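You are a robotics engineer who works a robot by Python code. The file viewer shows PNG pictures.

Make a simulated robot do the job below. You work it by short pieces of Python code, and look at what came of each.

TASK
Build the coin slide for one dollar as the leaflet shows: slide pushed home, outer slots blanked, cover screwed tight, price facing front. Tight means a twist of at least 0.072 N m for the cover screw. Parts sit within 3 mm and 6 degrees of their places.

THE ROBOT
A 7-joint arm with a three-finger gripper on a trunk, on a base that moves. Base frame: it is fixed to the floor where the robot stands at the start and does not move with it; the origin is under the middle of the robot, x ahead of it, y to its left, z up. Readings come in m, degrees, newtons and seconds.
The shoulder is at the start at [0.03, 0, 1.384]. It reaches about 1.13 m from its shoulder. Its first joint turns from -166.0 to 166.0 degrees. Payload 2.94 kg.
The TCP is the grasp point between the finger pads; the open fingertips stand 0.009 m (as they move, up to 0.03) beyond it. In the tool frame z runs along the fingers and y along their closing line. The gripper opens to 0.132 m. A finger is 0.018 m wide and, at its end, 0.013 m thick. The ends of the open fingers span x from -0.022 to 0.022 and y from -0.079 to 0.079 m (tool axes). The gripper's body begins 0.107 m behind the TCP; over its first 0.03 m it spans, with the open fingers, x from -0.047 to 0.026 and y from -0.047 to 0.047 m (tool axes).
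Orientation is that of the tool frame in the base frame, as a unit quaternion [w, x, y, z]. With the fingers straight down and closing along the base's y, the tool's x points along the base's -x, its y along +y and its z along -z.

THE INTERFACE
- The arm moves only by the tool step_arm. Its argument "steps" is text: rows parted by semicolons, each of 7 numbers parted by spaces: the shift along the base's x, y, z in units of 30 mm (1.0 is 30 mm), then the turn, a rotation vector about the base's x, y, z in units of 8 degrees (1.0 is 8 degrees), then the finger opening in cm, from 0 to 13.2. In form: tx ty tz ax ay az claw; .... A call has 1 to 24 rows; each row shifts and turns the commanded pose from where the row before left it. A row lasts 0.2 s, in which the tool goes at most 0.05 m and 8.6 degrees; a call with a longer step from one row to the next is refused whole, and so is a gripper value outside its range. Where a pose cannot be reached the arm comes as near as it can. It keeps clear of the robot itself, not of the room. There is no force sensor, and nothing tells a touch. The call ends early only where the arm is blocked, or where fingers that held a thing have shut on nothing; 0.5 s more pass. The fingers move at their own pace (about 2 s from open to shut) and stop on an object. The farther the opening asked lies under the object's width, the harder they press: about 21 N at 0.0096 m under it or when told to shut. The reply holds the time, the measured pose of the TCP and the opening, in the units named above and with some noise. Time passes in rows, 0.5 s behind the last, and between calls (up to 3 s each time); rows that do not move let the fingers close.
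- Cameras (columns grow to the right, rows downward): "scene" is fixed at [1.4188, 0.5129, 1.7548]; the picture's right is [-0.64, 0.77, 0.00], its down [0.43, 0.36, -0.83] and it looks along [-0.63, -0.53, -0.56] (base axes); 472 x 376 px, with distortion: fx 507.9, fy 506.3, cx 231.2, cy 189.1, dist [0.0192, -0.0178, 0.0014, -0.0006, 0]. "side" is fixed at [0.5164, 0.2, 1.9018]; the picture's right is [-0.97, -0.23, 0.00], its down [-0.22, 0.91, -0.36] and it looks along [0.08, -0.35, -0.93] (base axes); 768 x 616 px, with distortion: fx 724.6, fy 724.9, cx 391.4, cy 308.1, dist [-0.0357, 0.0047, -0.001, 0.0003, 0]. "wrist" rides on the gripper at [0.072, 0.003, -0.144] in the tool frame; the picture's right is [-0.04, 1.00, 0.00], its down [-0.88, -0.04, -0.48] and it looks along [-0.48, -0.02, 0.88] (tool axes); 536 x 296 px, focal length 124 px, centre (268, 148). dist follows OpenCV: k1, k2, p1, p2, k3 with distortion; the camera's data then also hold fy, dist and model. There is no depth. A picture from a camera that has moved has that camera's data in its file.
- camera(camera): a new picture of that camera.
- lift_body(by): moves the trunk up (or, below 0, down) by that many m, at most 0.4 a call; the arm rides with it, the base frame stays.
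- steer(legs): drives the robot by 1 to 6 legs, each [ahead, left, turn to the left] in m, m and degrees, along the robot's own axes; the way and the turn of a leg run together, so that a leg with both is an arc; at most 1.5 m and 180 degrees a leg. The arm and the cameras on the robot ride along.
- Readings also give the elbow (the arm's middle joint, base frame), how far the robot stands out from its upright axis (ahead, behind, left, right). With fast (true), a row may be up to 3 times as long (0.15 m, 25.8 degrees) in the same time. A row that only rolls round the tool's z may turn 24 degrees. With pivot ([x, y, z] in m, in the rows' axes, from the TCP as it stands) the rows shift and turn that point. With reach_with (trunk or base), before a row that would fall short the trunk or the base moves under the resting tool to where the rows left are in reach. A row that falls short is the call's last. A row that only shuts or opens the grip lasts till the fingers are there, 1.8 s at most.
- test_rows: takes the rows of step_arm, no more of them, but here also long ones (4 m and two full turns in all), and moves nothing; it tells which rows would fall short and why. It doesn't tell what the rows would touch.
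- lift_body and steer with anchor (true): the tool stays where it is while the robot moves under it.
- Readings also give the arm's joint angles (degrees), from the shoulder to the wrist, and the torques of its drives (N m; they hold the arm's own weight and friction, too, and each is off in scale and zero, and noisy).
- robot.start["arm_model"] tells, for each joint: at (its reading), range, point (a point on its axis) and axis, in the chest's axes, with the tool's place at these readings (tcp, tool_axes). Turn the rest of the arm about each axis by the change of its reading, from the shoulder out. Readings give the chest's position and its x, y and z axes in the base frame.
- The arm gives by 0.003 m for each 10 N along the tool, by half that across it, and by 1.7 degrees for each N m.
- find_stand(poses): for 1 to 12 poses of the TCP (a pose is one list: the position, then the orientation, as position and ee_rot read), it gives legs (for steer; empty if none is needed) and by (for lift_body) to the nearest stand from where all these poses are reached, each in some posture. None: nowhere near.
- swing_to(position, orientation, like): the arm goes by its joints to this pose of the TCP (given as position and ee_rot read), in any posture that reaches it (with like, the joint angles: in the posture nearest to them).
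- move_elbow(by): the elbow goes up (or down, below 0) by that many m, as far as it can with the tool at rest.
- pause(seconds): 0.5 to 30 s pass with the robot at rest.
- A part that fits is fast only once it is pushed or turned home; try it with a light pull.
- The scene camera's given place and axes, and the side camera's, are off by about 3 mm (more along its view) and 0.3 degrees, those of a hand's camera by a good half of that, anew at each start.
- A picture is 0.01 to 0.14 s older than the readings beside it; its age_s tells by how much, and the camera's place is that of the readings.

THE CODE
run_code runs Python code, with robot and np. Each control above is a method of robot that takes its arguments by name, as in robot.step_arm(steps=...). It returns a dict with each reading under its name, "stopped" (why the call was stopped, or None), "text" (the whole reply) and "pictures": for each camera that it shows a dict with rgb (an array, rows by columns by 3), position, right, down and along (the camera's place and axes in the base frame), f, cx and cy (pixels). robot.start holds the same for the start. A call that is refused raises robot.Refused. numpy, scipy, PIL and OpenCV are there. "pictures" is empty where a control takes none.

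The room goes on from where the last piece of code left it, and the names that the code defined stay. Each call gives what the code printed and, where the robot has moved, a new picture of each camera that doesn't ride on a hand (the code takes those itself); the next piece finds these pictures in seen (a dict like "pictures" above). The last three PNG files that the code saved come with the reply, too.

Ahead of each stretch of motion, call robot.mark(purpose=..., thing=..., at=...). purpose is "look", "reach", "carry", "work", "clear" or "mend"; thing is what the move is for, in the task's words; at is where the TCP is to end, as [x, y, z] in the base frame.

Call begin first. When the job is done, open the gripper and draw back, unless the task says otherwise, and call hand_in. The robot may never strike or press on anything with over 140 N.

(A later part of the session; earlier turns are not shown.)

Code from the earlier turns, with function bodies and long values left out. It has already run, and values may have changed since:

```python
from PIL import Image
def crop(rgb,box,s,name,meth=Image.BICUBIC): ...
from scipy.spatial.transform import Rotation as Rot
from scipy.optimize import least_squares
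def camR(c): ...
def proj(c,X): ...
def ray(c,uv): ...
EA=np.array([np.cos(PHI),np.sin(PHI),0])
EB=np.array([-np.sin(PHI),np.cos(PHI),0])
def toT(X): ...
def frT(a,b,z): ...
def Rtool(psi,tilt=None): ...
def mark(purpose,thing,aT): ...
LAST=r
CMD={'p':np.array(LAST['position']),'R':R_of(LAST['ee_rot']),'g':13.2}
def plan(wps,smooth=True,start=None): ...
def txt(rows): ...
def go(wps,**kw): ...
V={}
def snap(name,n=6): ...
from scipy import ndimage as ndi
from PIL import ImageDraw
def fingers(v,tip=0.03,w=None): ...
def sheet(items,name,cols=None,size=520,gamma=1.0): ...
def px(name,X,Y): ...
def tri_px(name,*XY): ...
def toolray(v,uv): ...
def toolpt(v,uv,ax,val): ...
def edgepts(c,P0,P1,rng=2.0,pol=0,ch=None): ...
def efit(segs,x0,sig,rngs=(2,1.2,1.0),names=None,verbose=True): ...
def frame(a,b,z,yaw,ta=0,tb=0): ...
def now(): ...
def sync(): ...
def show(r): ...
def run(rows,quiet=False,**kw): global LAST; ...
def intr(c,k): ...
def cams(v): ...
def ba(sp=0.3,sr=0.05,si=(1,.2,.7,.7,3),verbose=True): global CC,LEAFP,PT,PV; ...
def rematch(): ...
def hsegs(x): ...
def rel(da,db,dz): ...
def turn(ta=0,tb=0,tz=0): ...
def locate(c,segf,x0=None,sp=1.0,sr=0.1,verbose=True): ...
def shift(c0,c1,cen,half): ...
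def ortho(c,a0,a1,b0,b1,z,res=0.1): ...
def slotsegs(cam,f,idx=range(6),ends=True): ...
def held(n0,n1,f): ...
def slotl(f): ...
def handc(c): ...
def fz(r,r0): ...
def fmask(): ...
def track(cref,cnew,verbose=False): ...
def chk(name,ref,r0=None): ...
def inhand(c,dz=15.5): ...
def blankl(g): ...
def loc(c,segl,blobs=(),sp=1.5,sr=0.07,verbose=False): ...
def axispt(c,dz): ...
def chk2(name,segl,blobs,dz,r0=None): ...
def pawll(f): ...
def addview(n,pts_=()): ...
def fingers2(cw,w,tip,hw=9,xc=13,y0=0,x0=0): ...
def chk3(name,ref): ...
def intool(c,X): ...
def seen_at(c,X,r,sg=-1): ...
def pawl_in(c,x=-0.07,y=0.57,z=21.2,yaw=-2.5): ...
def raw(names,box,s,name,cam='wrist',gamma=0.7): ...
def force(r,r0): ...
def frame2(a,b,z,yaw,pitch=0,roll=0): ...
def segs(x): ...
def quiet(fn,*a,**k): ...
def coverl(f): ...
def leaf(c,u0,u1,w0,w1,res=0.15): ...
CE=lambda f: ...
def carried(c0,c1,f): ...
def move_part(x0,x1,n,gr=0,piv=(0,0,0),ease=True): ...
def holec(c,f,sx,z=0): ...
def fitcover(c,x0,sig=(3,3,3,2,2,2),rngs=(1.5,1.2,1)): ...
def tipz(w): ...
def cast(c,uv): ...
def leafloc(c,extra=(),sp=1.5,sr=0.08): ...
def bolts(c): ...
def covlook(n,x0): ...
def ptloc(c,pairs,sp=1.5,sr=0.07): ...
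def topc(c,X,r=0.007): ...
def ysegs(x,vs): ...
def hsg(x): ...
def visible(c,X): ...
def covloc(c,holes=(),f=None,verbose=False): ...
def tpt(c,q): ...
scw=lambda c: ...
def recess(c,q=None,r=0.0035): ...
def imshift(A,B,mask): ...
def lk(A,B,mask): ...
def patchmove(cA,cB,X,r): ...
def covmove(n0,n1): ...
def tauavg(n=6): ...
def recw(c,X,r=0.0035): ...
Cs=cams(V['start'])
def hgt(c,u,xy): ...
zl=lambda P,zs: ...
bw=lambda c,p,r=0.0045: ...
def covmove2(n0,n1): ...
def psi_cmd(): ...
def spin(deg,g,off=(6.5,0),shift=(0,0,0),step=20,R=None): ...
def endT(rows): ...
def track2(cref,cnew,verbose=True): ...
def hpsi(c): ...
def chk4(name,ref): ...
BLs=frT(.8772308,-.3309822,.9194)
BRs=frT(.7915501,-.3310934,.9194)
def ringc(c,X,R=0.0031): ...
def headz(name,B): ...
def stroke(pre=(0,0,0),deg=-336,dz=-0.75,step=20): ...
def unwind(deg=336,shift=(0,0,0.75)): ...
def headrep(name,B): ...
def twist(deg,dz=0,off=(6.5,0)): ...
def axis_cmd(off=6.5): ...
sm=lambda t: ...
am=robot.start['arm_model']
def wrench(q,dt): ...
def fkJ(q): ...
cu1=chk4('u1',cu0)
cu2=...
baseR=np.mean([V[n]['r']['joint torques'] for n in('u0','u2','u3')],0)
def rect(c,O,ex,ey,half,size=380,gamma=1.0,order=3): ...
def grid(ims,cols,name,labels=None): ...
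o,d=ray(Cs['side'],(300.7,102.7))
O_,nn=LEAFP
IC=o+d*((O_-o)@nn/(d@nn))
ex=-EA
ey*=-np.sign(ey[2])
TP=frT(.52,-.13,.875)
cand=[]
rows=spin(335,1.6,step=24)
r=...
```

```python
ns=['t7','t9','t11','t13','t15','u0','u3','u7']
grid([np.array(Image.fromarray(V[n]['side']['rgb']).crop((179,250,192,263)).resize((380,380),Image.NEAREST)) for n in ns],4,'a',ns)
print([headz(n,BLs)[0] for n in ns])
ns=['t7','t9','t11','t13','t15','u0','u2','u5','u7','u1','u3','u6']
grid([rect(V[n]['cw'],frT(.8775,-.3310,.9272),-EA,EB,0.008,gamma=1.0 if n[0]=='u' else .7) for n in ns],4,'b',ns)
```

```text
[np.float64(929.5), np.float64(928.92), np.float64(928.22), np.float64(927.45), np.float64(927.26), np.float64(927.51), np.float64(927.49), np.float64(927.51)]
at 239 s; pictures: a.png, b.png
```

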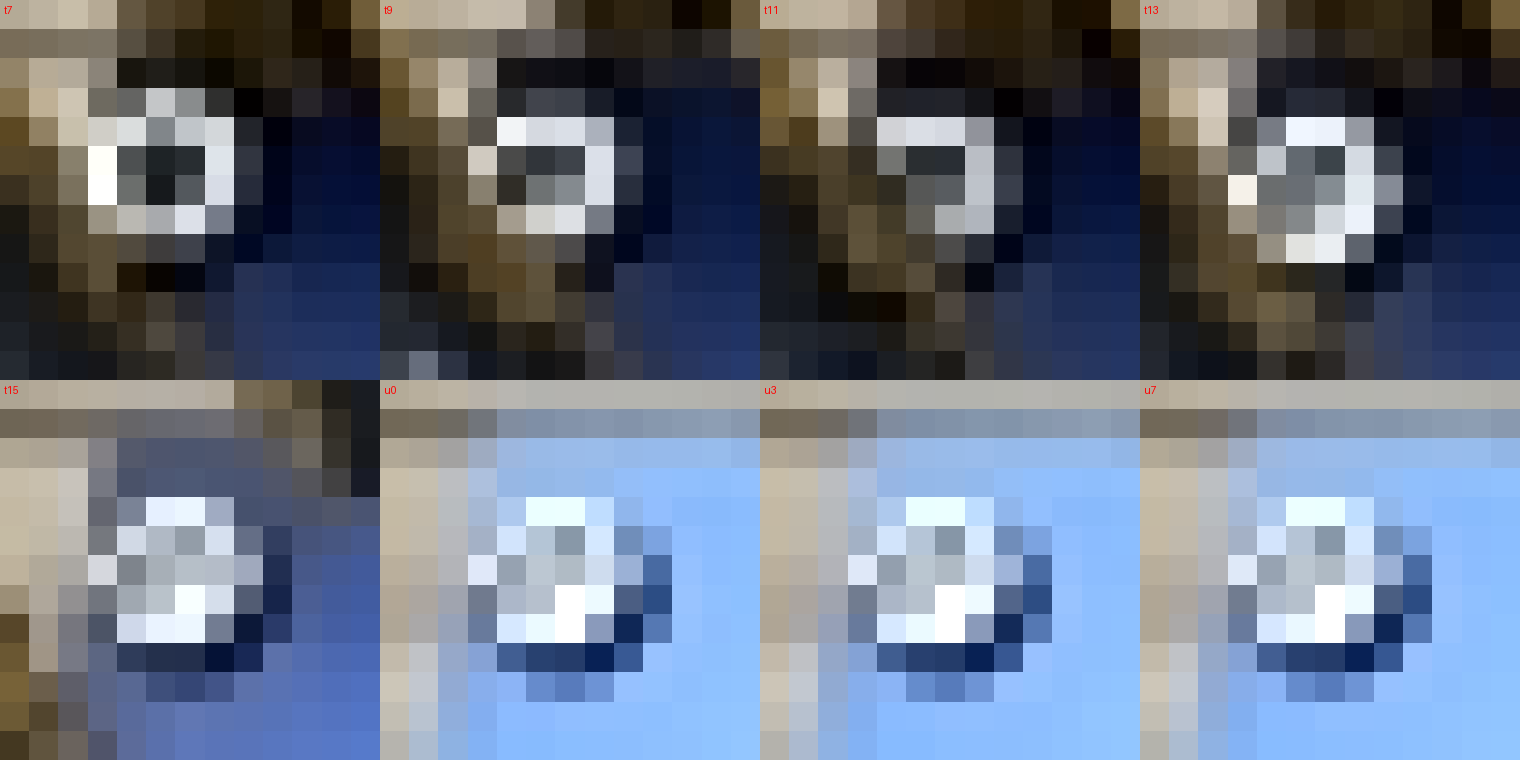

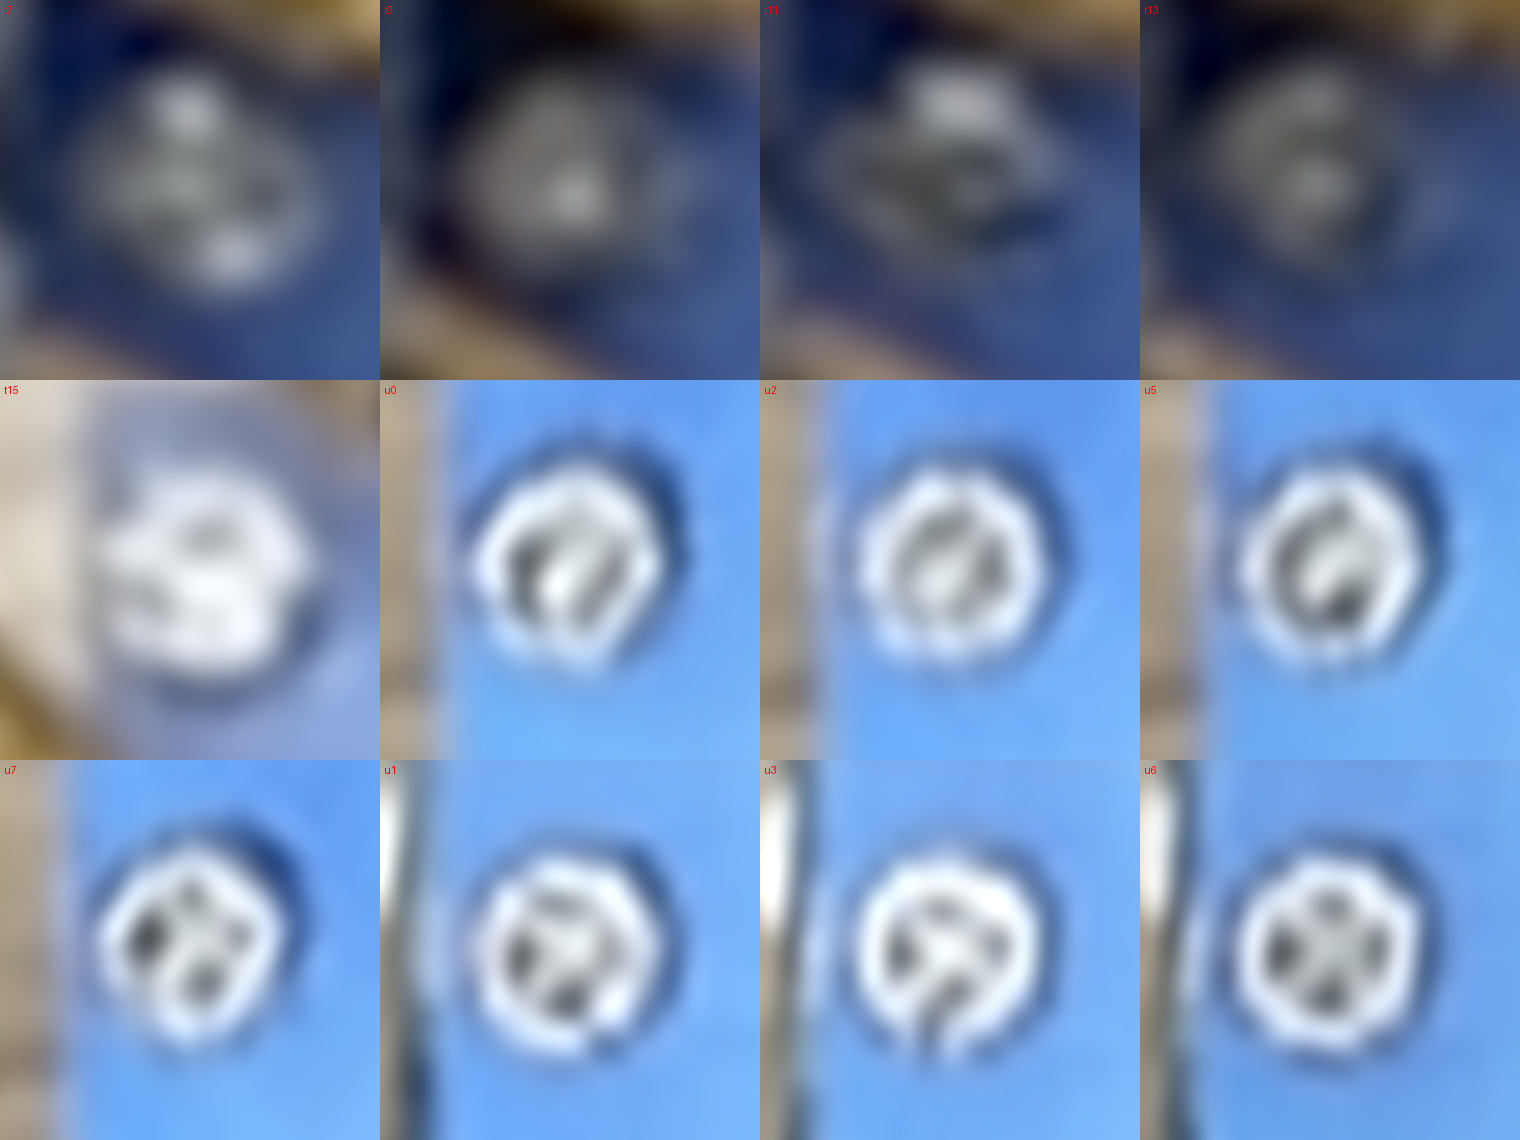

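```python
r=stroke((0.3,0,-0.1),deg=-335,dz=-0.3)
cu8=chk4('u8',cu1);print(wrench(r['joint angles'],np.array(r['joint torques'])-baseR));covmove('u0','u8')
raw(['u6','u8'],(245,110,295,155),15,'c','wrist',0.55)
HC=frT(.665,-.132,.878);cand=[]
for n,vv in V.items():
    c=vv.get('cw') or cams(vv)['wrist']
    if (HC-c['position'])@camR(c)[2]>0.02 and visible(c,HC):
        u=proj(c,[HC,HC+EA*.001,HC+EB*.001]);J=u[1:]-u[0];cand.append((np.linalg.svd(J)[1].min(),n,c))
cand.sort(key=lambda x:-x[0]);print([(round(a,2),n,'cw' in V[n]) for a,n,c in cand])
sheet([(c,HC,0.08,[]) for a,n,c in cand[:6]]+[(Cs['side'],HC,.08,[]),(Cs['scene'],HC,.08,[])],'b',cols=4,size=380)
```

```text
t 243.9 hand [ 783.77 -330.91  950.2 ] psi -184.45 zaxis [-0.0047 -0.004  -1.    ] w 0.0089 stop None
   q [  7.2  38.6  37.5  77.2  -0.5  26.4 167.3] tau [ -0.11 -30.57 -20.33  -6.61   0.52   0.73  -0.26]
   hand-cmd mm [-1.15 -0.97 -1.6 ] deg [-0.23  0.27 -0.45]  hand-read [-0.7 -0.8  0.8]
track2 197 med 0.04 [-0.54 -0.15 -0.17 -0.38  0.05  0.58]
   TRUE hand [ 785.   -330.34  949.79] true-cmd [ 0.08 -0.39 -2.01] psi -183.972 cmd -184.0 grip pt [ 791.54 -330.82  927.31]
(array([-2. ,  1.6,  4.1]), array([ 0.5,  0.4, -0.2, -0.5,  0.1,  0.1]))
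side {'Lhole': [0.0, 0.0], 'handle': [0.08, -0.02], 'Lfront': [0.02, 0.08]}
scene {'Lhole': [-0.03, 0.04], 'handle': [0.28, -0.07], 'Lfront': [-0.07, 0.94]}
[(np.float64(0.74), 'p8', False), (np.float64(0.72), 'p7', True), (np.float64(0.71), 'p6', True), (np.float64(0.7), 'p5', True), (np.float64(0.68), 'p4', True), (np.float64(0.65), 'p3', True), (np.float64(0.57), 'k1', False), (np.float64(0.54), 'k0', False), (np.float64(0.52), 't17', True), (np.float64(0.41), 'v4', False), (np.float64(0.41), 'v3', False), (np.float64(0.38), 'v2', False), (np.float64(0.37), 'v5', False), (np.float64(0.37), 'c4', True), (np.float64(0.37), 'c7', True), (np.float64(0.37), 'c5', True), (np.float64(0.36), 'c6', True), (np.float64(0.36), 'c3', True), (np.float64(0.36), 'c2', True), (np.float64(0.35), 'b10', True), (np.float64(0.35), 'b11', True), (np.float64(0.35), 'b9', True), (np.float64(0.35), 'b12', True), (np.float64(0.35), 'b8', True), (np.float64(0.35), 'b4', False), (np.float64(0.35), 'b5', True), (np.float64(0.35), 'b6', True), (np.float64(0.35), 'b7', True), (np.float64(0.34), 'b3', False), (np.float64(0.3), 'u3', True), (np.float64(0.29), 'u6', True), (np.float64(0.29), 'u8', True), (np.float64(0.29), 'u4_0', True), (np.float64(0.29), 'u4_1', True), (np.float64(0.29), 'u1', True), (np.float64(0.18), 'v0', False), (np.float64(0.14), 'start', False)]
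at 244 s; pictures: scene, side, c.png, b.png
```

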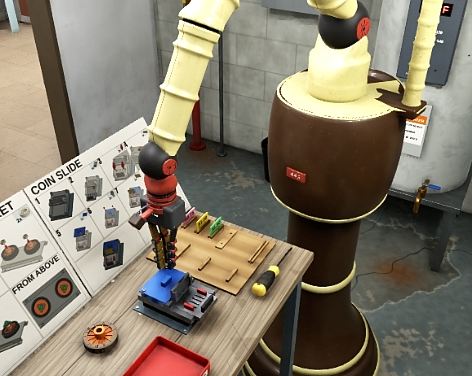

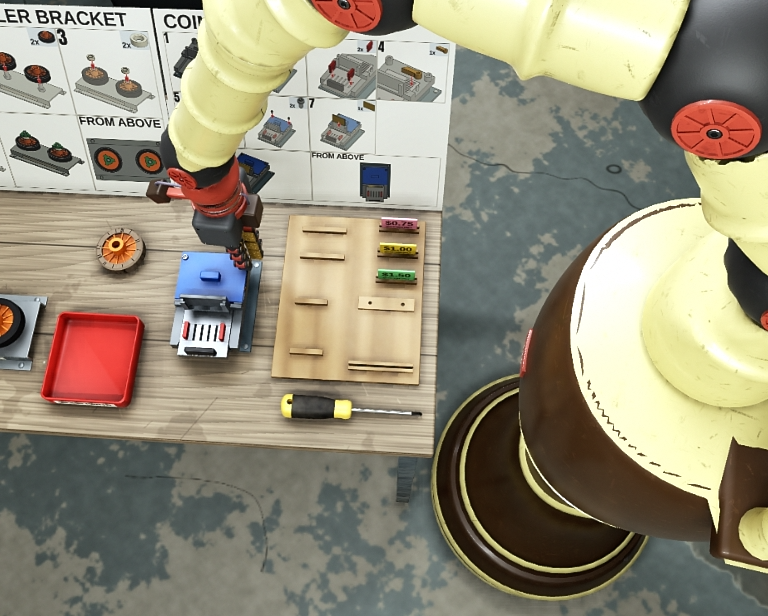

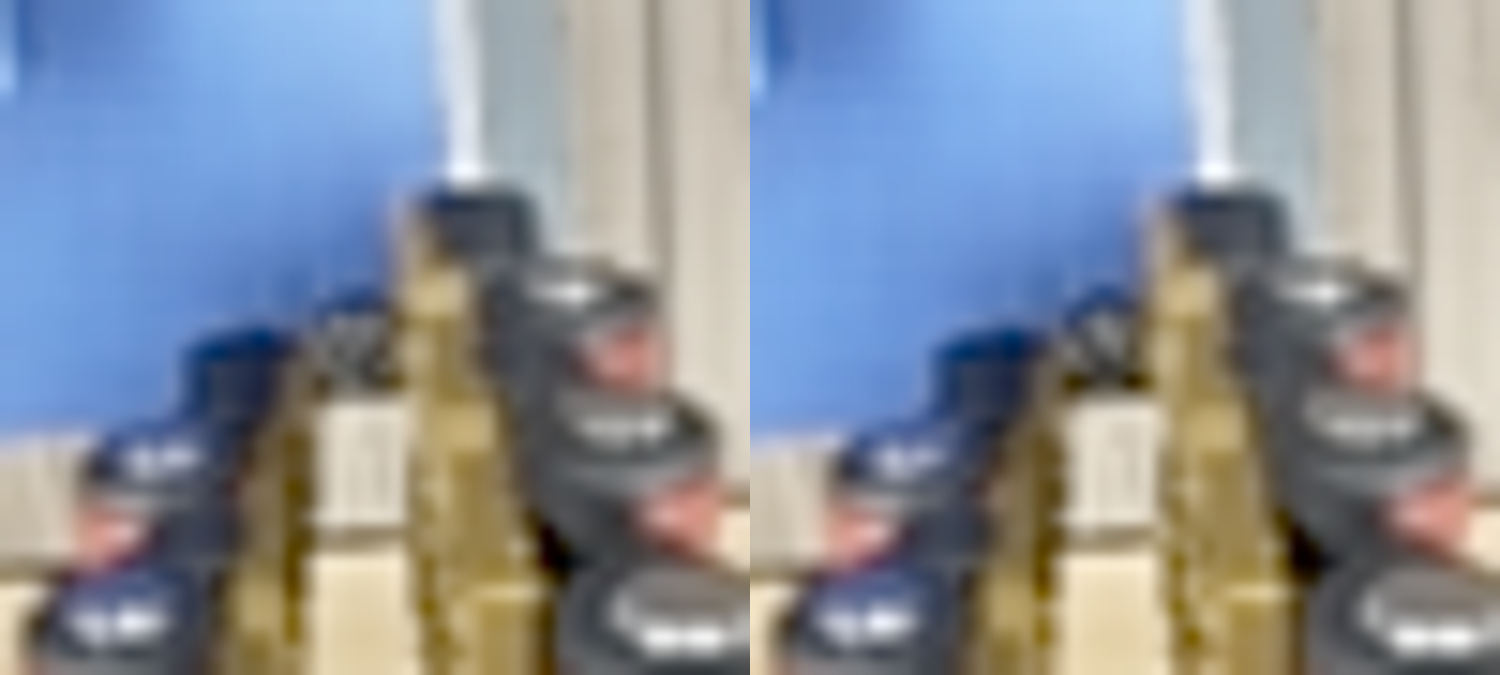

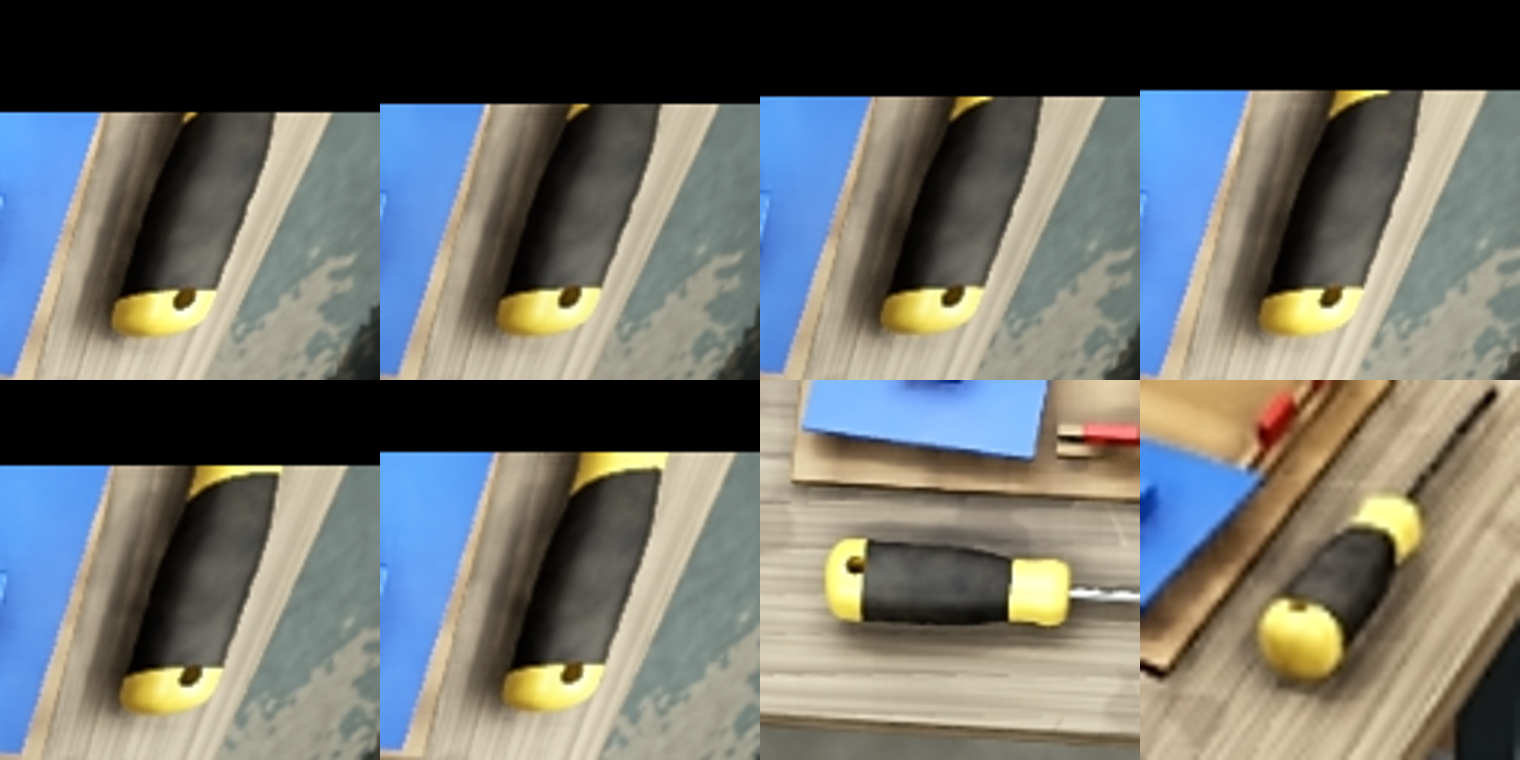

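```python
T=[]
for i in range(10):
    rr=robot.pause(seconds=0.5);T.append(rr['joint torques']+[rr['gripper_width']*1000,rr['joint angles'][6]])
T=np.array(T);print(T);print(T.mean(0));print(wrench(rr['joint angles'],T.mean(0)[:7]-baseR))
cu9=chk4('u9',cu1)
```

```text
[[ -0.73 -30.29 -20.6   -6.43   0.56   0.45  -0.05   8.9  167.3 ]
 [ -0.7  -29.85 -20.09  -6.48   0.51   0.45  -0.06   8.9  167.3 ]
 [ -0.68 -30.49 -20.07  -6.14   0.47   0.57  -0.07   8.9  167.3 ]
 [ -1.3  -30.4  -20.12  -6.15   0.46   0.43   0.02   8.9  167.3 ]
 [ -0.89 -30.54 -20.26  -6.12   0.45   0.45  -0.02   8.9  167.3 ]
 [ -1.23 -30.35 -19.96  -6.47   0.44   0.54  -0.03   8.9  167.3 ]
 [ -1.18 -30.69 -20.    -6.42   0.48   0.48  -0.09   8.9  167.3 ]
 [ -0.57 -29.98 -20.01  -6.22   0.44   0.44  -0.08   8.9  167.3 ]
 [ -0.71 -30.47 -19.95  -6.73   0.44   0.56   0.03   8.9  167.3 ]
 [ -0.96 -30.28 -19.96  -5.93   0.4    0.46  -0.14   8.9  167.3 ]]
[ -0.895 -30.334 -20.102  -6.309   0.465   0.483  -0.049   8.9   167.3  ]
(array([-1.2,  2. ,  2.8]), array([ 0. ,  0.1, -0.1, -0.1,  0. ,  0. ]))
track2 193 med 0.04 [-0.99 -0.37 -0.18 -0.31 -0.02  0.14]
   TRUE hand [ 785.03 -330.2   949.84] true-cmd [ 0.11 -0.25 -1.96] psi -184.26 cmd -184.0 grip pt [ 791.51 -330.82  927.34]
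at 249 s; pictures: scene, side
```

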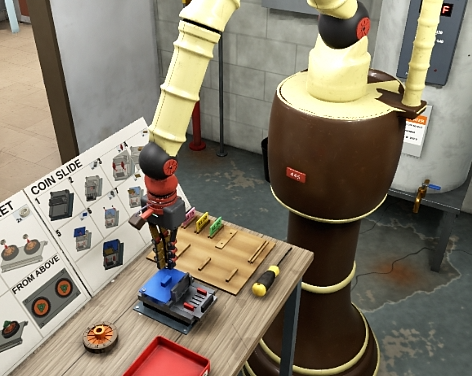

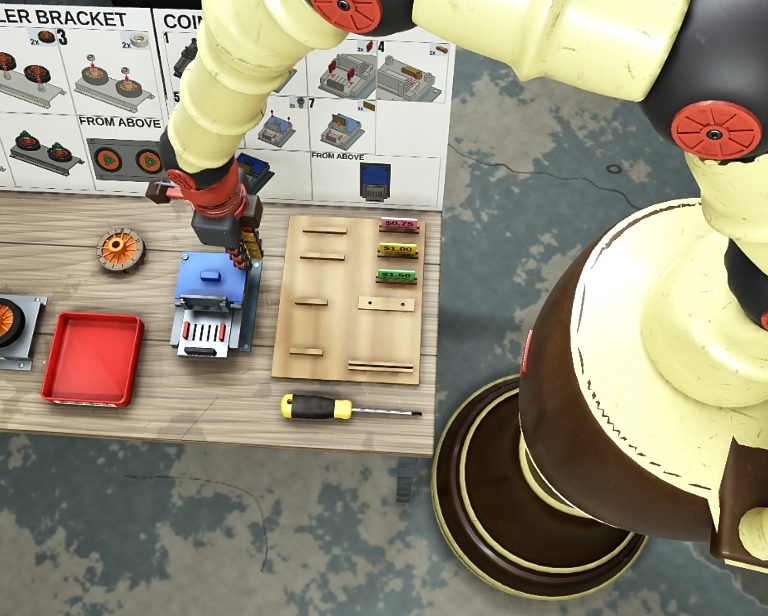

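```python
cw_=lambda n:V[n].get('cw') or cams(V[n])['wrist']
print([n for n in('b0','b1','b2','c0','c1') if 'cw' in V[n]])
Cu=cams(V['u9'])
def sil(c,P0,P1,prof):
    """silhouette lines of a body of revolution; prof: (s mm from P0, r mm)"""
    d=(P1-P0)/np.linalg.norm(P1-P0);out=[[],[]]
    for s,r in prof:
        P=P0+d*s/1000;v=c['position']-P;v=v-(v@d)*d;D=np.linalg.norm(v);v/=D;n=np.cross(d,v);k=r/1000/D
        for j,sg in enumerate((1,-1)): out[j].append(P+r/1000*(k*v+sg*np.sqrt(1-k*k)*n))
    return [np.array(o) for o in out]
PROF=[(0,.5),(4,2.5),(16,2.5),(103,2.5),(103,9),(108,14),(115,14),(122,13),(128,13.5),(140,16),(155,17),(188,17.3),(198,17),(205,12),(207,0)]
T0=frT(.513,-.129,.877);T1=frT(.720,-.131,.879)
views=[cw_('b0'),cw_('c0'),cw_('t17'),cw_('p4'),Cu['side'],Cu['scene']]
sheet([(c,frT(.615,-.13,.878),0.125,[('red',sil(c,T0,T1,PROF))]) for c in views],'a',cols=3,size=520)
```

```text
['c1']
at 249 s; pictures: a.png
```

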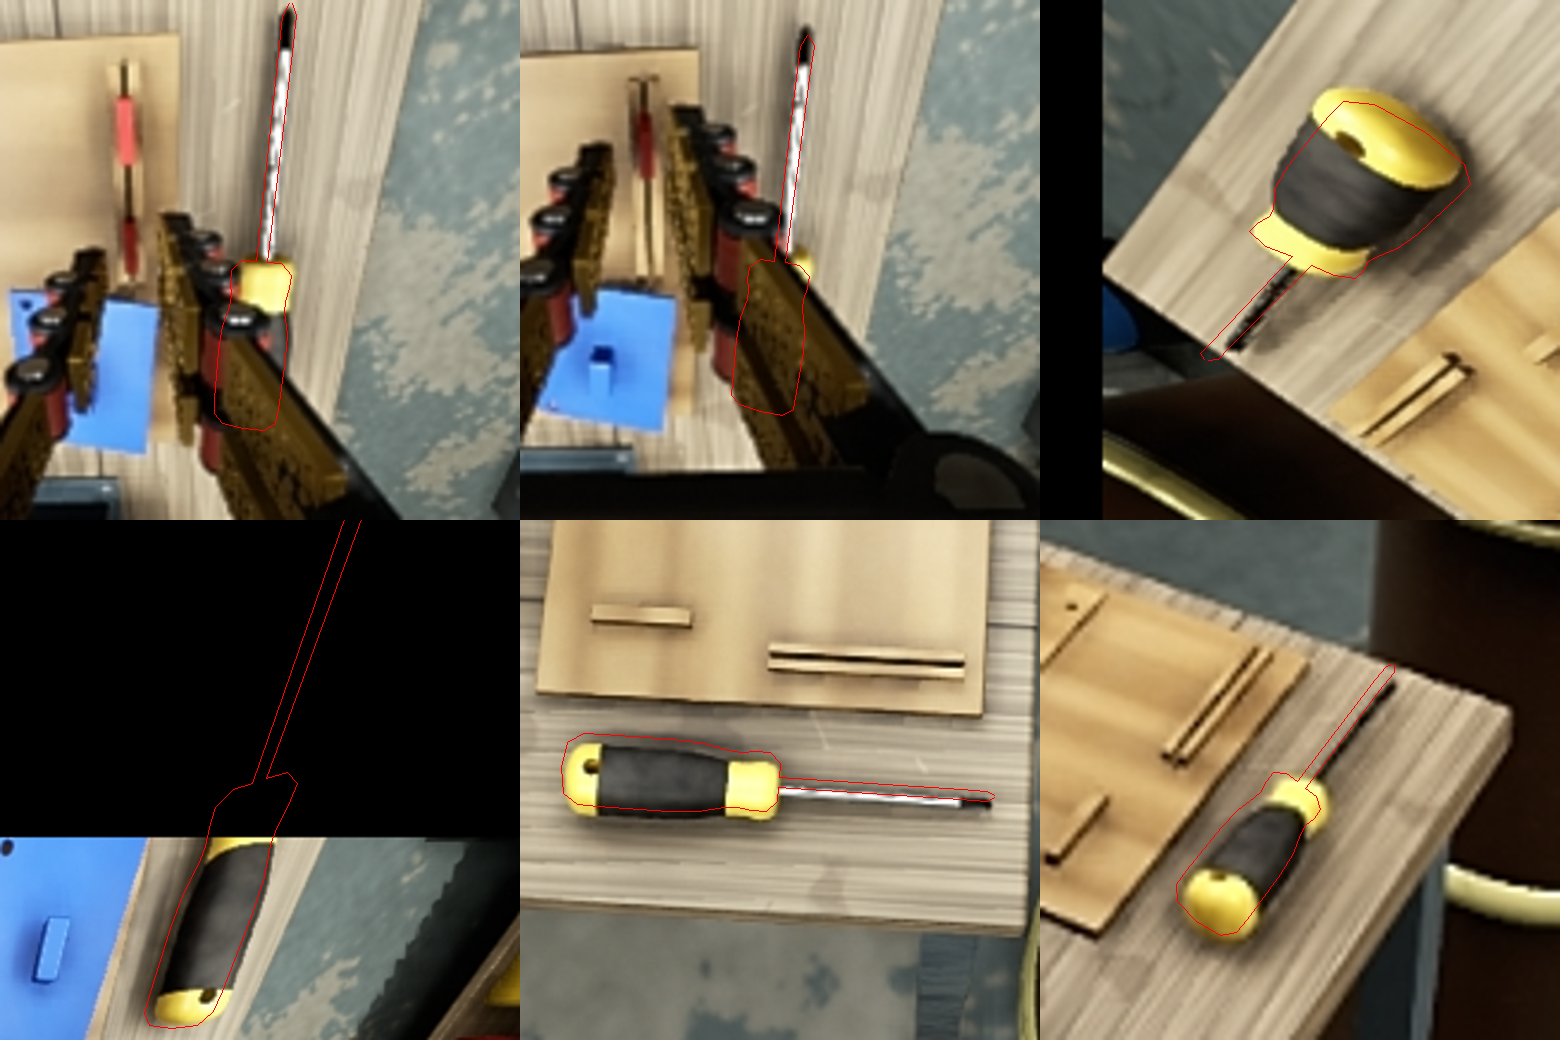

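```python
SS=np.array([130,140,150,160,170,180,188.])
def sdsegs(x,c,parts):
    P0=frT(*x[:3])/1000;P1=frT(x[0]+207,x[3],x[4])/1000;S=[]
    if 'tip' in parts: S+=[(l[0],l[1]) for l in sil(c,P0,P1,[(5,2.5),(14,2.5)])]
    if 'shaft' in parts: S+=[(l[0],l[1]) for l in sil(c,P0,P1,[(20,2.5),(80,2.5)])]
    if 'h' in parts:
        for l in sil(c,P0,P1,list(zip(SS,x[5:]))): S+=[(l[i],l[i+1]) for i in range(len(l)-1)]
    return S
VW=[(cw_('b0'),['tip']),(cw_('c1'),['tip']),(cw_('t17'),['shaft']),(cw_('p4'),['h']),(cw_('p3'),['h']),(Cu['side'],['tip','h']),(Cu['scene'],['tip','shaft','h'])]
x=np.array([513.5,-128,868.5,-127.5,880,13.5,15.8,16.8,17,17.2,17.3,17.3]);x0=x.copy()
for rg in(2.5,1.5,1.2,1):
    E=[[edgepts(c,p,q,rg,0,(.33,.33,.33)) for p,q in sdsegs(x,c,pp)] for c,pp in VW]
    def res(x):
        out=[]
        for (c,pp),EE in zip(VW,E):
            for (p,q),e in zip(sdsegs(x,c,pp),EE):
                u0,u1=proj(c,[p,q]);t=(u1-u0)/np.linalg.norm(u1-u0);out.append((e-u0)@np.array([t[1],-t[0]]))
        return np.r_[np.concatenate(out)/.3,(x-x0)/np.r_[.3,[4]*4,[1.5]*7]]
    x=least_squares(res,x,loss='soft_l1').x;print(x.round(2))
SDX=x;T0=frT(*x[:3])/1000;T1=frT(x[0]+207,x[3],x[4])/1000
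PROF=[(0,.5),(4,2.5),(16,2.5),(103,2.5),(103,9),(108,14),(115,14),(122,13)]+list(zip(SS,x[5:]))+[(198,17),(205,12),(207,0)]
sheet([(c,frT(.615,-.13,.878),0.125,[('red',sil(c,T0,T1,PROF))]) for c in views],'a',cols=3,size=520)
sheet([(c,T0,0.02,[('red',sil(c,T0,T1,PROF))]) for c in [cw_('b0'),cw_('b1'),cw_('c1'),cw_('t17'),Cu['side'],Cu['scene']]],'b',cols=3,size=400)
```

```text
[ 513.55 -127.22  869.04 -125.61  881.27   13.34   15.48   16.45   16.51   16.7    16.61   16.67]
[ 513.53 -127.21  868.92 -125.58  881.29   13.37   15.47   16.45   16.52   16.7    16.6    16.73]
[ 513.53 -127.1   868.76 -125.61  881.33   13.37   15.47   16.45   16.52   16.7    16.6    16.73]
[ 513.54 -127.07  868.72 -125.63  881.34   13.38   15.47   16.45   16.52   16.7    16.58   16.83]
at 249 s; pictures: a.png, b.png
```

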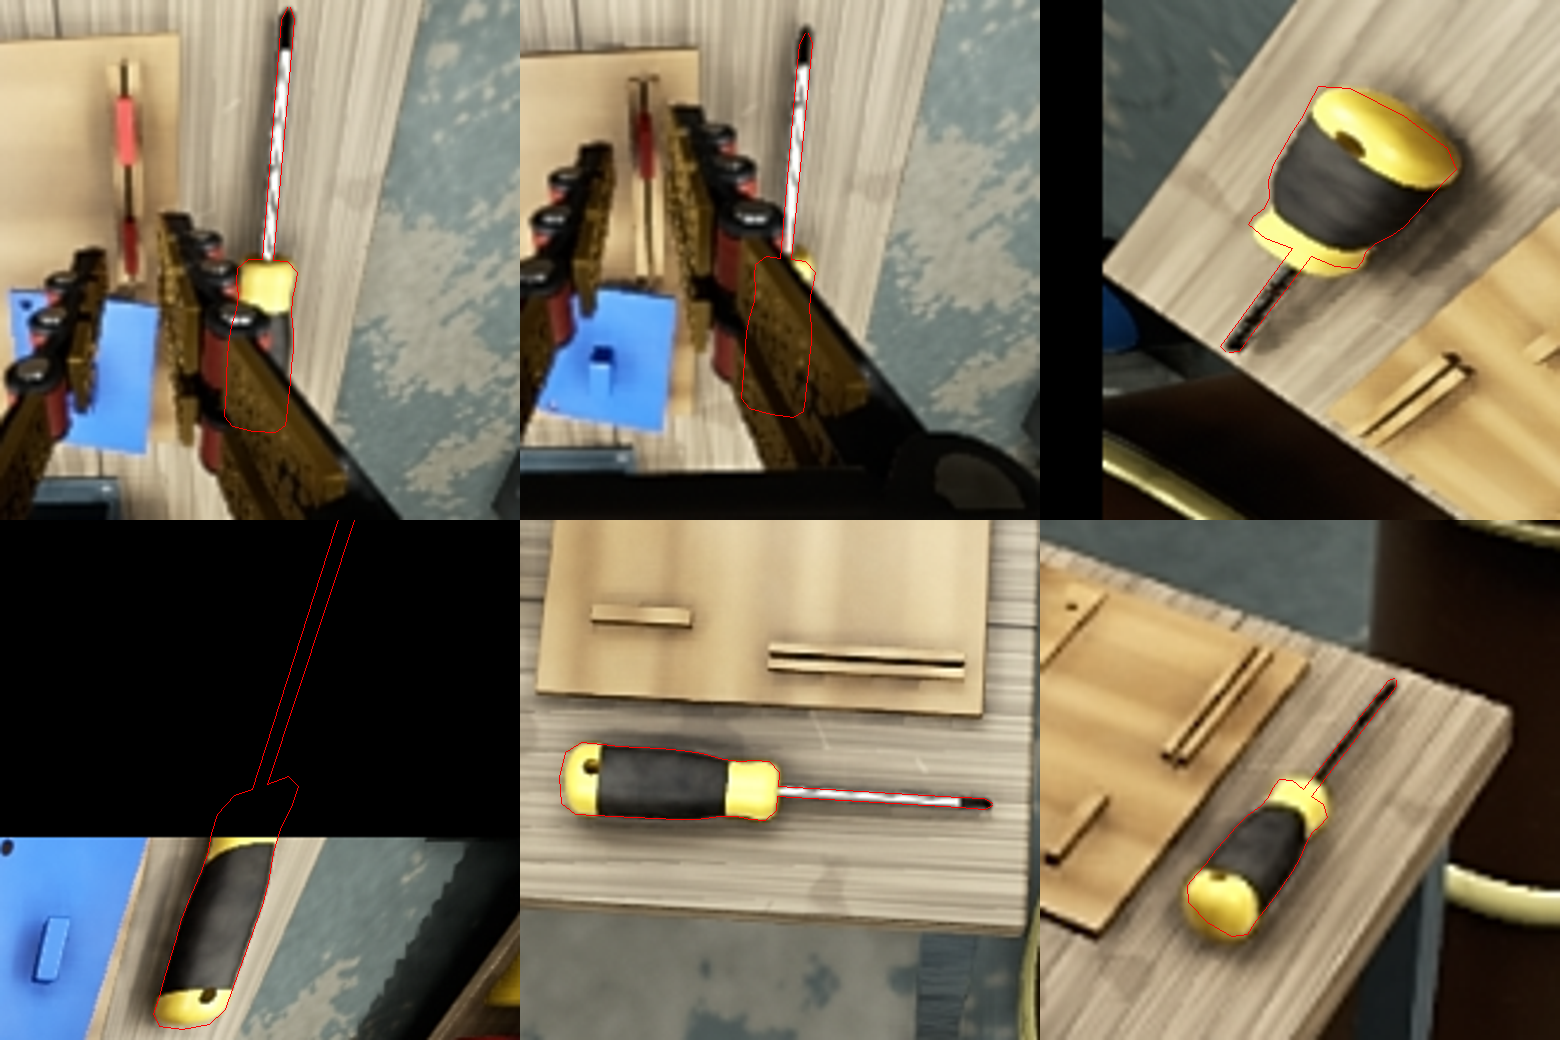

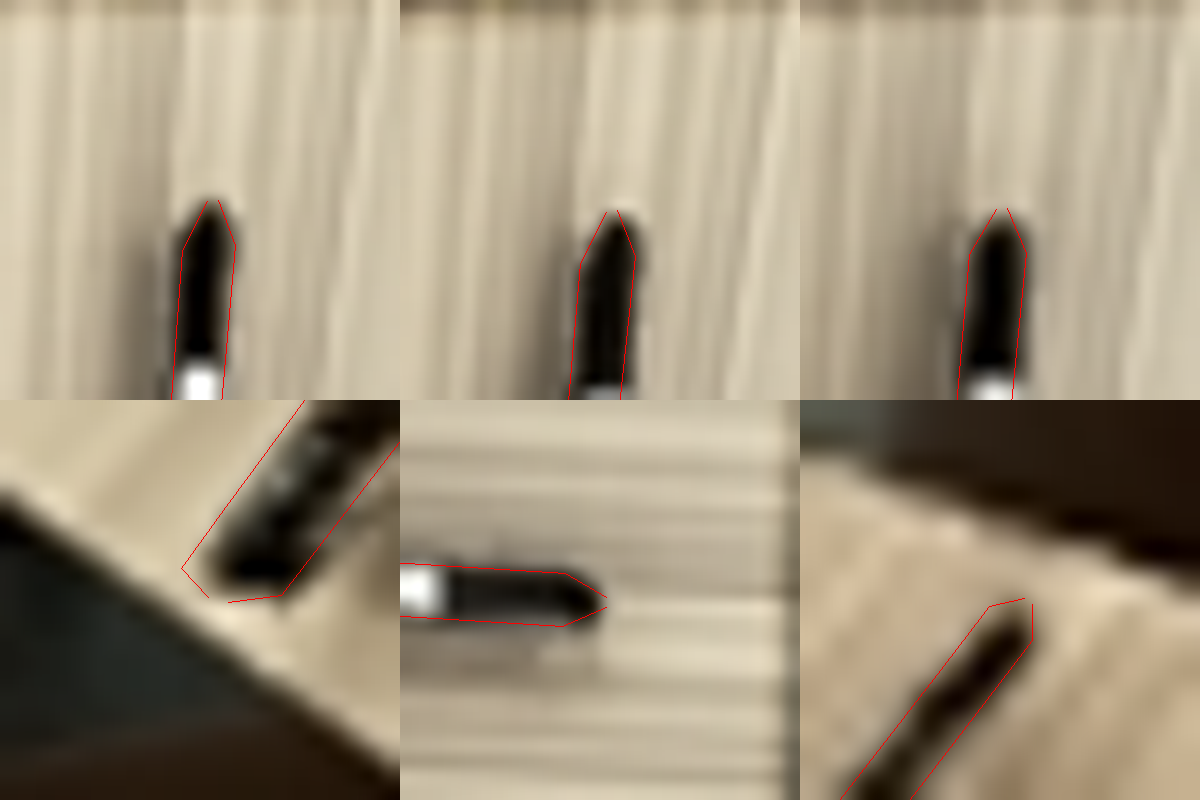

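```python
O_,nn=LEAFP;print('leaflet',1000*toT(O_),toT(nn),[ (z,round(1000*(toT(O_)[1]-(toT(nn)[2]*(z-O_[2]))/toT(nn)[1]))) for z in(.95,1.0,1.05,1.1,1.15)])
def Rwork(chi,pit=86.5): return Rot.from_rotvec([0,0,np.radians(chi)])*Rot.from_rotvec(-np.radians(pit)*EB)*Rtool(0)
DT=np.array([167.5,0,24.5])/1000   # tip in tool
def pwork(tip,R): return tuple(toT(frT(*tip)/1000-R.apply(DT)))
from scipy.spatial.transform import Rotation as Rot
def ik(p,R,q0):
    ch=np.array(LAST['chest position']);CA=np.array(LAST['chest axes'])
    def f(q):
        Rm=np.eye(3);t=np.zeros(3)
        for a0,p0,qa,qq in zip(am['axis'],am['point'],am['at'],q):
            a=Rm@np.array(a0);pp=Rm@np.array(p0)+t;Q=Rot.from_rotvec(a/np.linalg.norm(a)*np.radians(qq-qa)).as_matrix();Rm=Q@Rm;t=Q@(t-pp)+pp
        P=ch+CA.T@(Rm@np.array(am['tcp'])+t);M=CA.T@Rm@np.array(am['tool_axes']).T
        return np.r_[(P-p)*1000,np.degrees((Rot.from_matrix(M)*R.inv()).as_rotvec()),0.003*(q-q0)]
    s=least_squares(f,q0);return s.x
q=np.array(LAST['joint angles']);st=dict(CMD);rows=[]
seq=[((.785,-.33,.975),Rtool(-184)),((.735,-.29,.985),Rtool(-175)),((.70,-.2,.985),Rtool(-90)),((.6813,-.1259,.94),Rtool(0)),((.6813,-.1259,.8945),Rtool(0)),((.6813,-.14,1.0),Rwork(0,20))]
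seq+=[(pwork((791.5,-331,z),Rwork(c)),Rwork(c)) for z,c in[(960,15),(925,15),(925,-15),(925,-45),(925,-80)]]+[(pwork((877.5,-331,z),Rwork(c)),Rwork(c)) for z,c in[(945,15),(925,15),(925,-15),(925,-45),(925,-80)]]
for p,R in seq:
    q=ik(frT(*p),R,q);print((1000*np.array(p)).round(),q.round())
    rows.append(np.r_[frT(*p)-st['p'],(R*st['R'].inv()).as_rotvec(),3]);st={'p':frT(*p),'R':R}
print(robot.test_rows(steps=txt(rows))['text'])
```

```text
leaflet [ 750.     -515.9361  962.1701] [ 0.0006 -0.8656 -0.5008] [(0.95, -509), (1.0, -538), (1.05, -567), (1.1, -596), (1.15, -625)]
[ 785. -330.  975.] [  7.  37.  37.  78.   0.  28. 166.]
[ 735. -290.  985.] [  5.  29.  41.  87.   0.  23. 159.]
[ 700. -200.  985.] [-4. 24. 44. 94.  0. 18. 84.]
[ 681. -126.  940.] [-13.  27.  47.  93.   0.  13.   3.]
[ 681. -126.  894.] [-13.  33.  48.  89.   0.  10.   3.]
[ 681. -140. 1000.] [-12.  13.  53. 106.   2. -12.  -1.]
[ 778. -335. 1129.] [ 30.  27.  60.  90. -56. -85.   3.]
[ 778. -335. 1094.] [ 30.  32.  61.  86. -55. -86.   1.]
[ 778. -327. 1094.] [ 10.  28.  66.  93.  -5. -93.  -0.]
[ 781. -321. 1094.] [-13.  31.  62.  88.  48. -87.   1.]
[ 789. -317. 1094.] [-21.  43.  49.  71.  91. -87. -16.]
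[ 864. -335. 1114.] [ 23.  38.  48.  86. -49. -82.   6.]
[ 864. -335. 1094.] [ 23.  41.  48.  84. -49. -82.   5.]
[ 864. -327. 1094.] [  5.  37.  52.  91.  -1. -87.   0.]
[ 867. -321. 1094.] [-13.  41.  47.  85.  48. -82.  -4.]
[ 875. -317. 1094.] [-19.  56.  34.  66.  90. -86. -24.]
every row is in reach
at 249 s; pictures: scene, side
```

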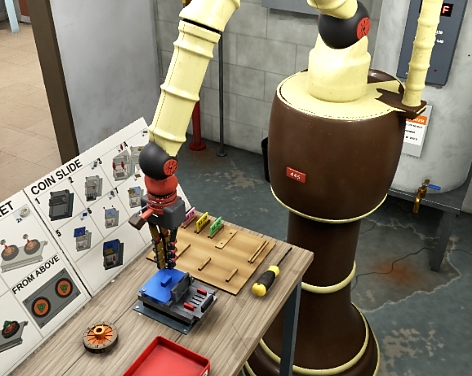

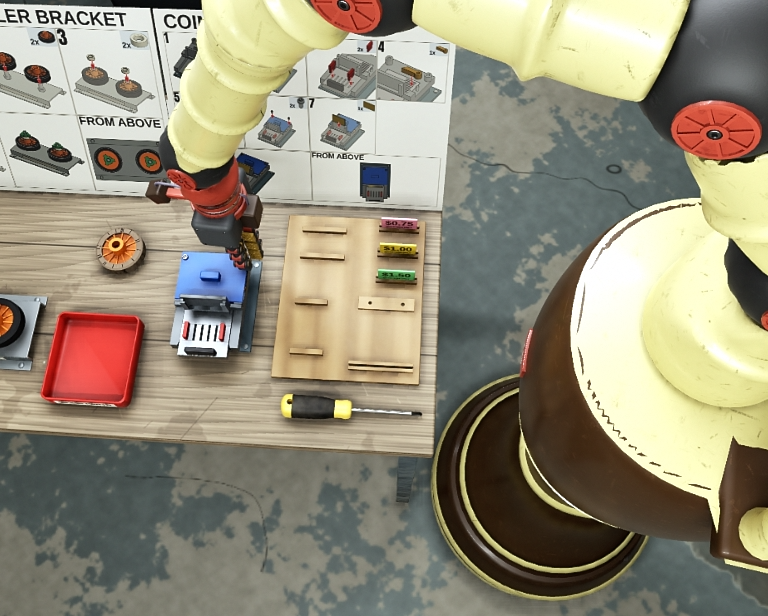

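```python
mark('clear','cover screw',(0.735,-0.312,0.962))
r=run(np.vstack([np.r_[np.zeros(6),1.6],plan([(rel(0,0,13),None,1.6,0.007),((0.735,-0.312,0.962),Rtool(-172),4.6,0.025)])]))
cu10=chk4('u10',cu1)
HRt=frT(.7915,-.3309,.9272);HLt=frT(.8778,-.3310,.9272)
print(headz('u10',BRs),headz('u10',BLs))
Cu=cams(V['u10'])
grid([rect(cu10,HRt,-EA,EB,0.008),rect(cu10,HLt,-EA,EB,0.008),rect(Cu['side'],HRt,-EA,EB,0.008),rect(Cu['side'],HLt,-EA,EB,0.008)],4,'a',['R','L','R side','L side'])
Image.fromarray(V['u10']['wrist']['rgb']).resize((1340,740),Image.BICUBIC).save('b.png')
```

```text
t 251.4 hand [ 734.68 -311.55  961.74] psi -172.01 zaxis [-0.0002 -0.003  -1.    ] w 0.0456 stop None
   q [  6.9  32.   41.1  85.1  -0.6  21.6 155.3] tau [  0.73 -26.19 -18.19  -5.25   0.14   0.19   0.03]
   hand-cmd mm [-0.32  0.45 -0.26] deg [-0.17  0.01 -0.01]  hand-read [0.8 0.7 1.8]
track2 133 med 0.11 [-0.12 -0.56  1.11 -0.09  0.    0.16]
   TRUE hand [ 734.86 -311.39  960.37] true-cmd [-0.14  0.61 -1.63] psi -171.871 cmd -172.0 grip pt [ 741.33 -310.55  937.88]
(np.float64(927.7), array([0.5 , 0.29])) (np.float64(927.49), array([0.05, 0.04]))
at 251 s; pictures: scene, side, a.png, b.png
```

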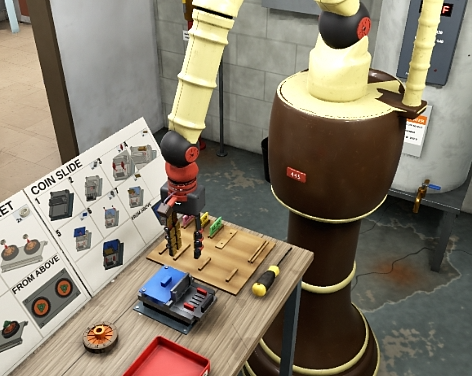

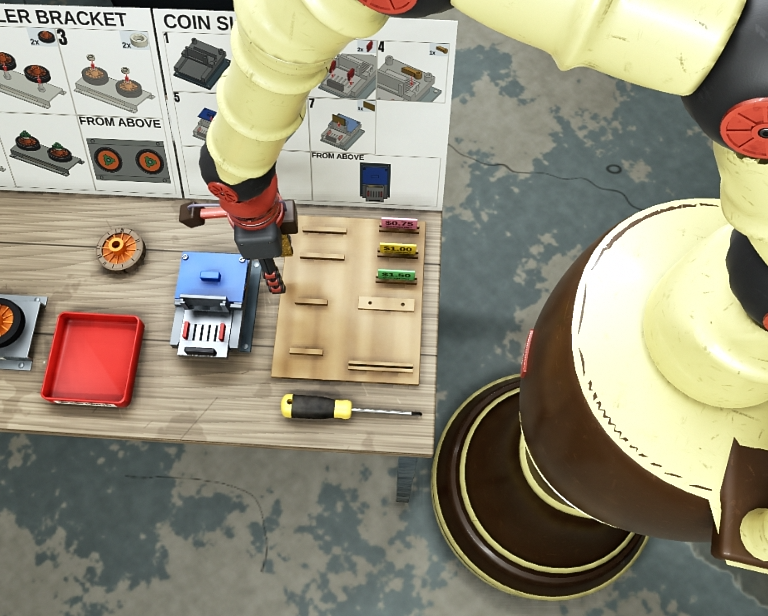

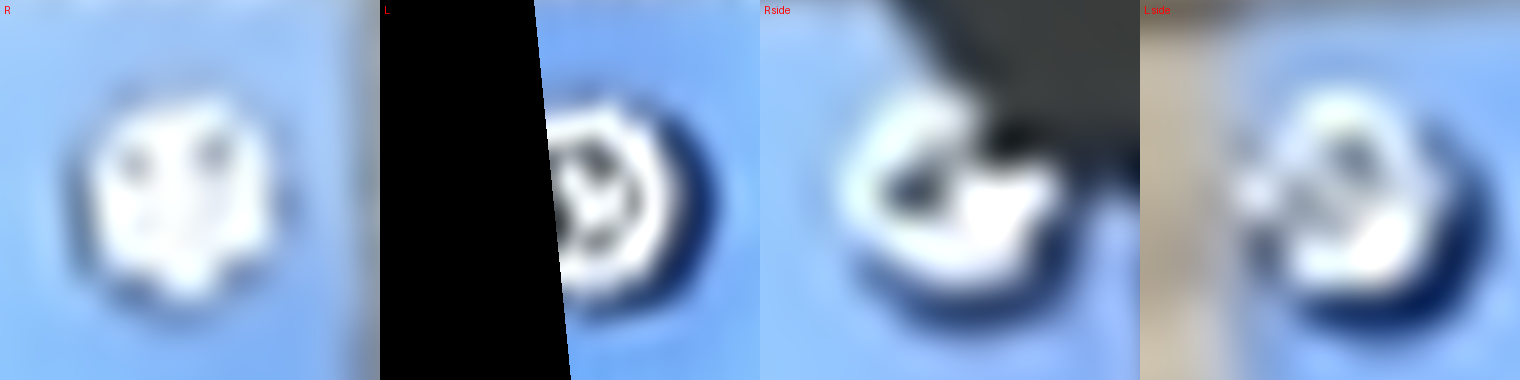

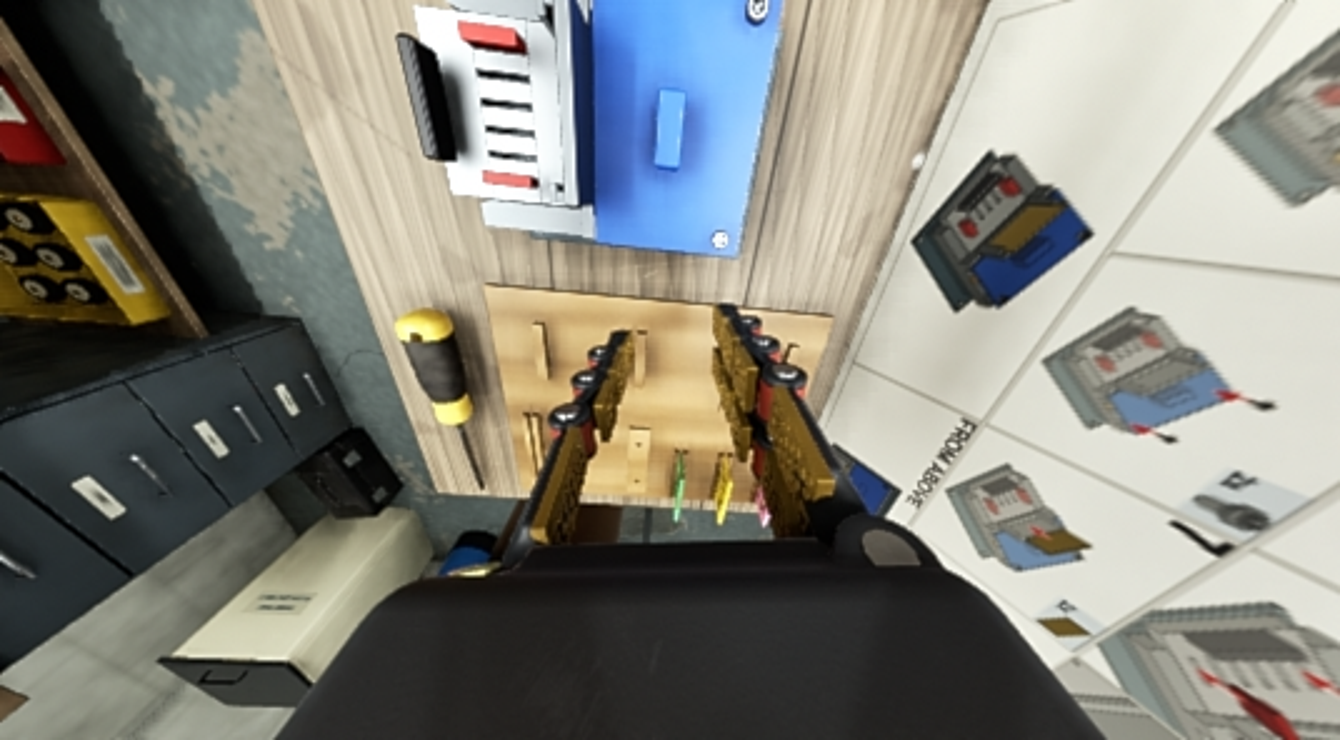

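```python
mark('reach','screwdriver',(0.6815,-0.1254,0.8945))
r=go([((0.705,-0.22,0.962),Rtool(-90),4.6,0.03,16),((0.683,-0.130,0.945),Rtool(-3),4.6,0.03,16),((0.6815,-0.1254,0.927),Rtool(0.4),4.6,0.01,16)],fast=True)
v=snap('d0');C=cams(v)
cd0=track2(V['c1']['cw'],C['wrist']);v['cw']=cd0;print(axispt(cd0,0),axispt(cd0,0)-1000*toT(CMD['p']),hpsi(cd0))
print('axis in tool',intool(cd0,T0),intool(cd0,T0+(T1-T0)*168/207.4),headz('d0',BRs),headz('d0',BLs))
sheet([(cd0,frT(.615,-.13,.878),0.135,[('red',sil(cd0,T0,T1,PROF))]),(C['side'],frT(.665,-.13,.878),0.1,[('red',fingers2(cd0,46,27.3))])],'a',size=760)
```

```text
t 255.3 hand [ 679.87 -125.62  926.44] psi 0.43 zaxis [-0.0009  0.0002 -1.    ] w 0.0456 stop None
   q [-13.3  29.1  47.   92.3   0.3  11.3   2.2] tau [  0.79 -24.01 -16.21  -3.22   0.29   0.06  -0.04]
   hand-cmd mm [-1.63 -0.22 -0.56] deg [0.01 0.05 0.03]  hand-read [0.3 1.  0.6]
track2 8 med 0.61 [-0.23 -0.45 -1.08  0.01  0.01  0.13]
[ 678.97 -125.86  927.19] [-2.53 -0.46  0.19] 0.537
axis in tool [165.4    0.4   58.58] [-2.27 -0.02 48.25] (np.float64(935.85), array([0.83, 0.47])) (np.float64(927.46), array([0.03, 0.02]))
at 255 s; pictures: scene, side, a.png
```

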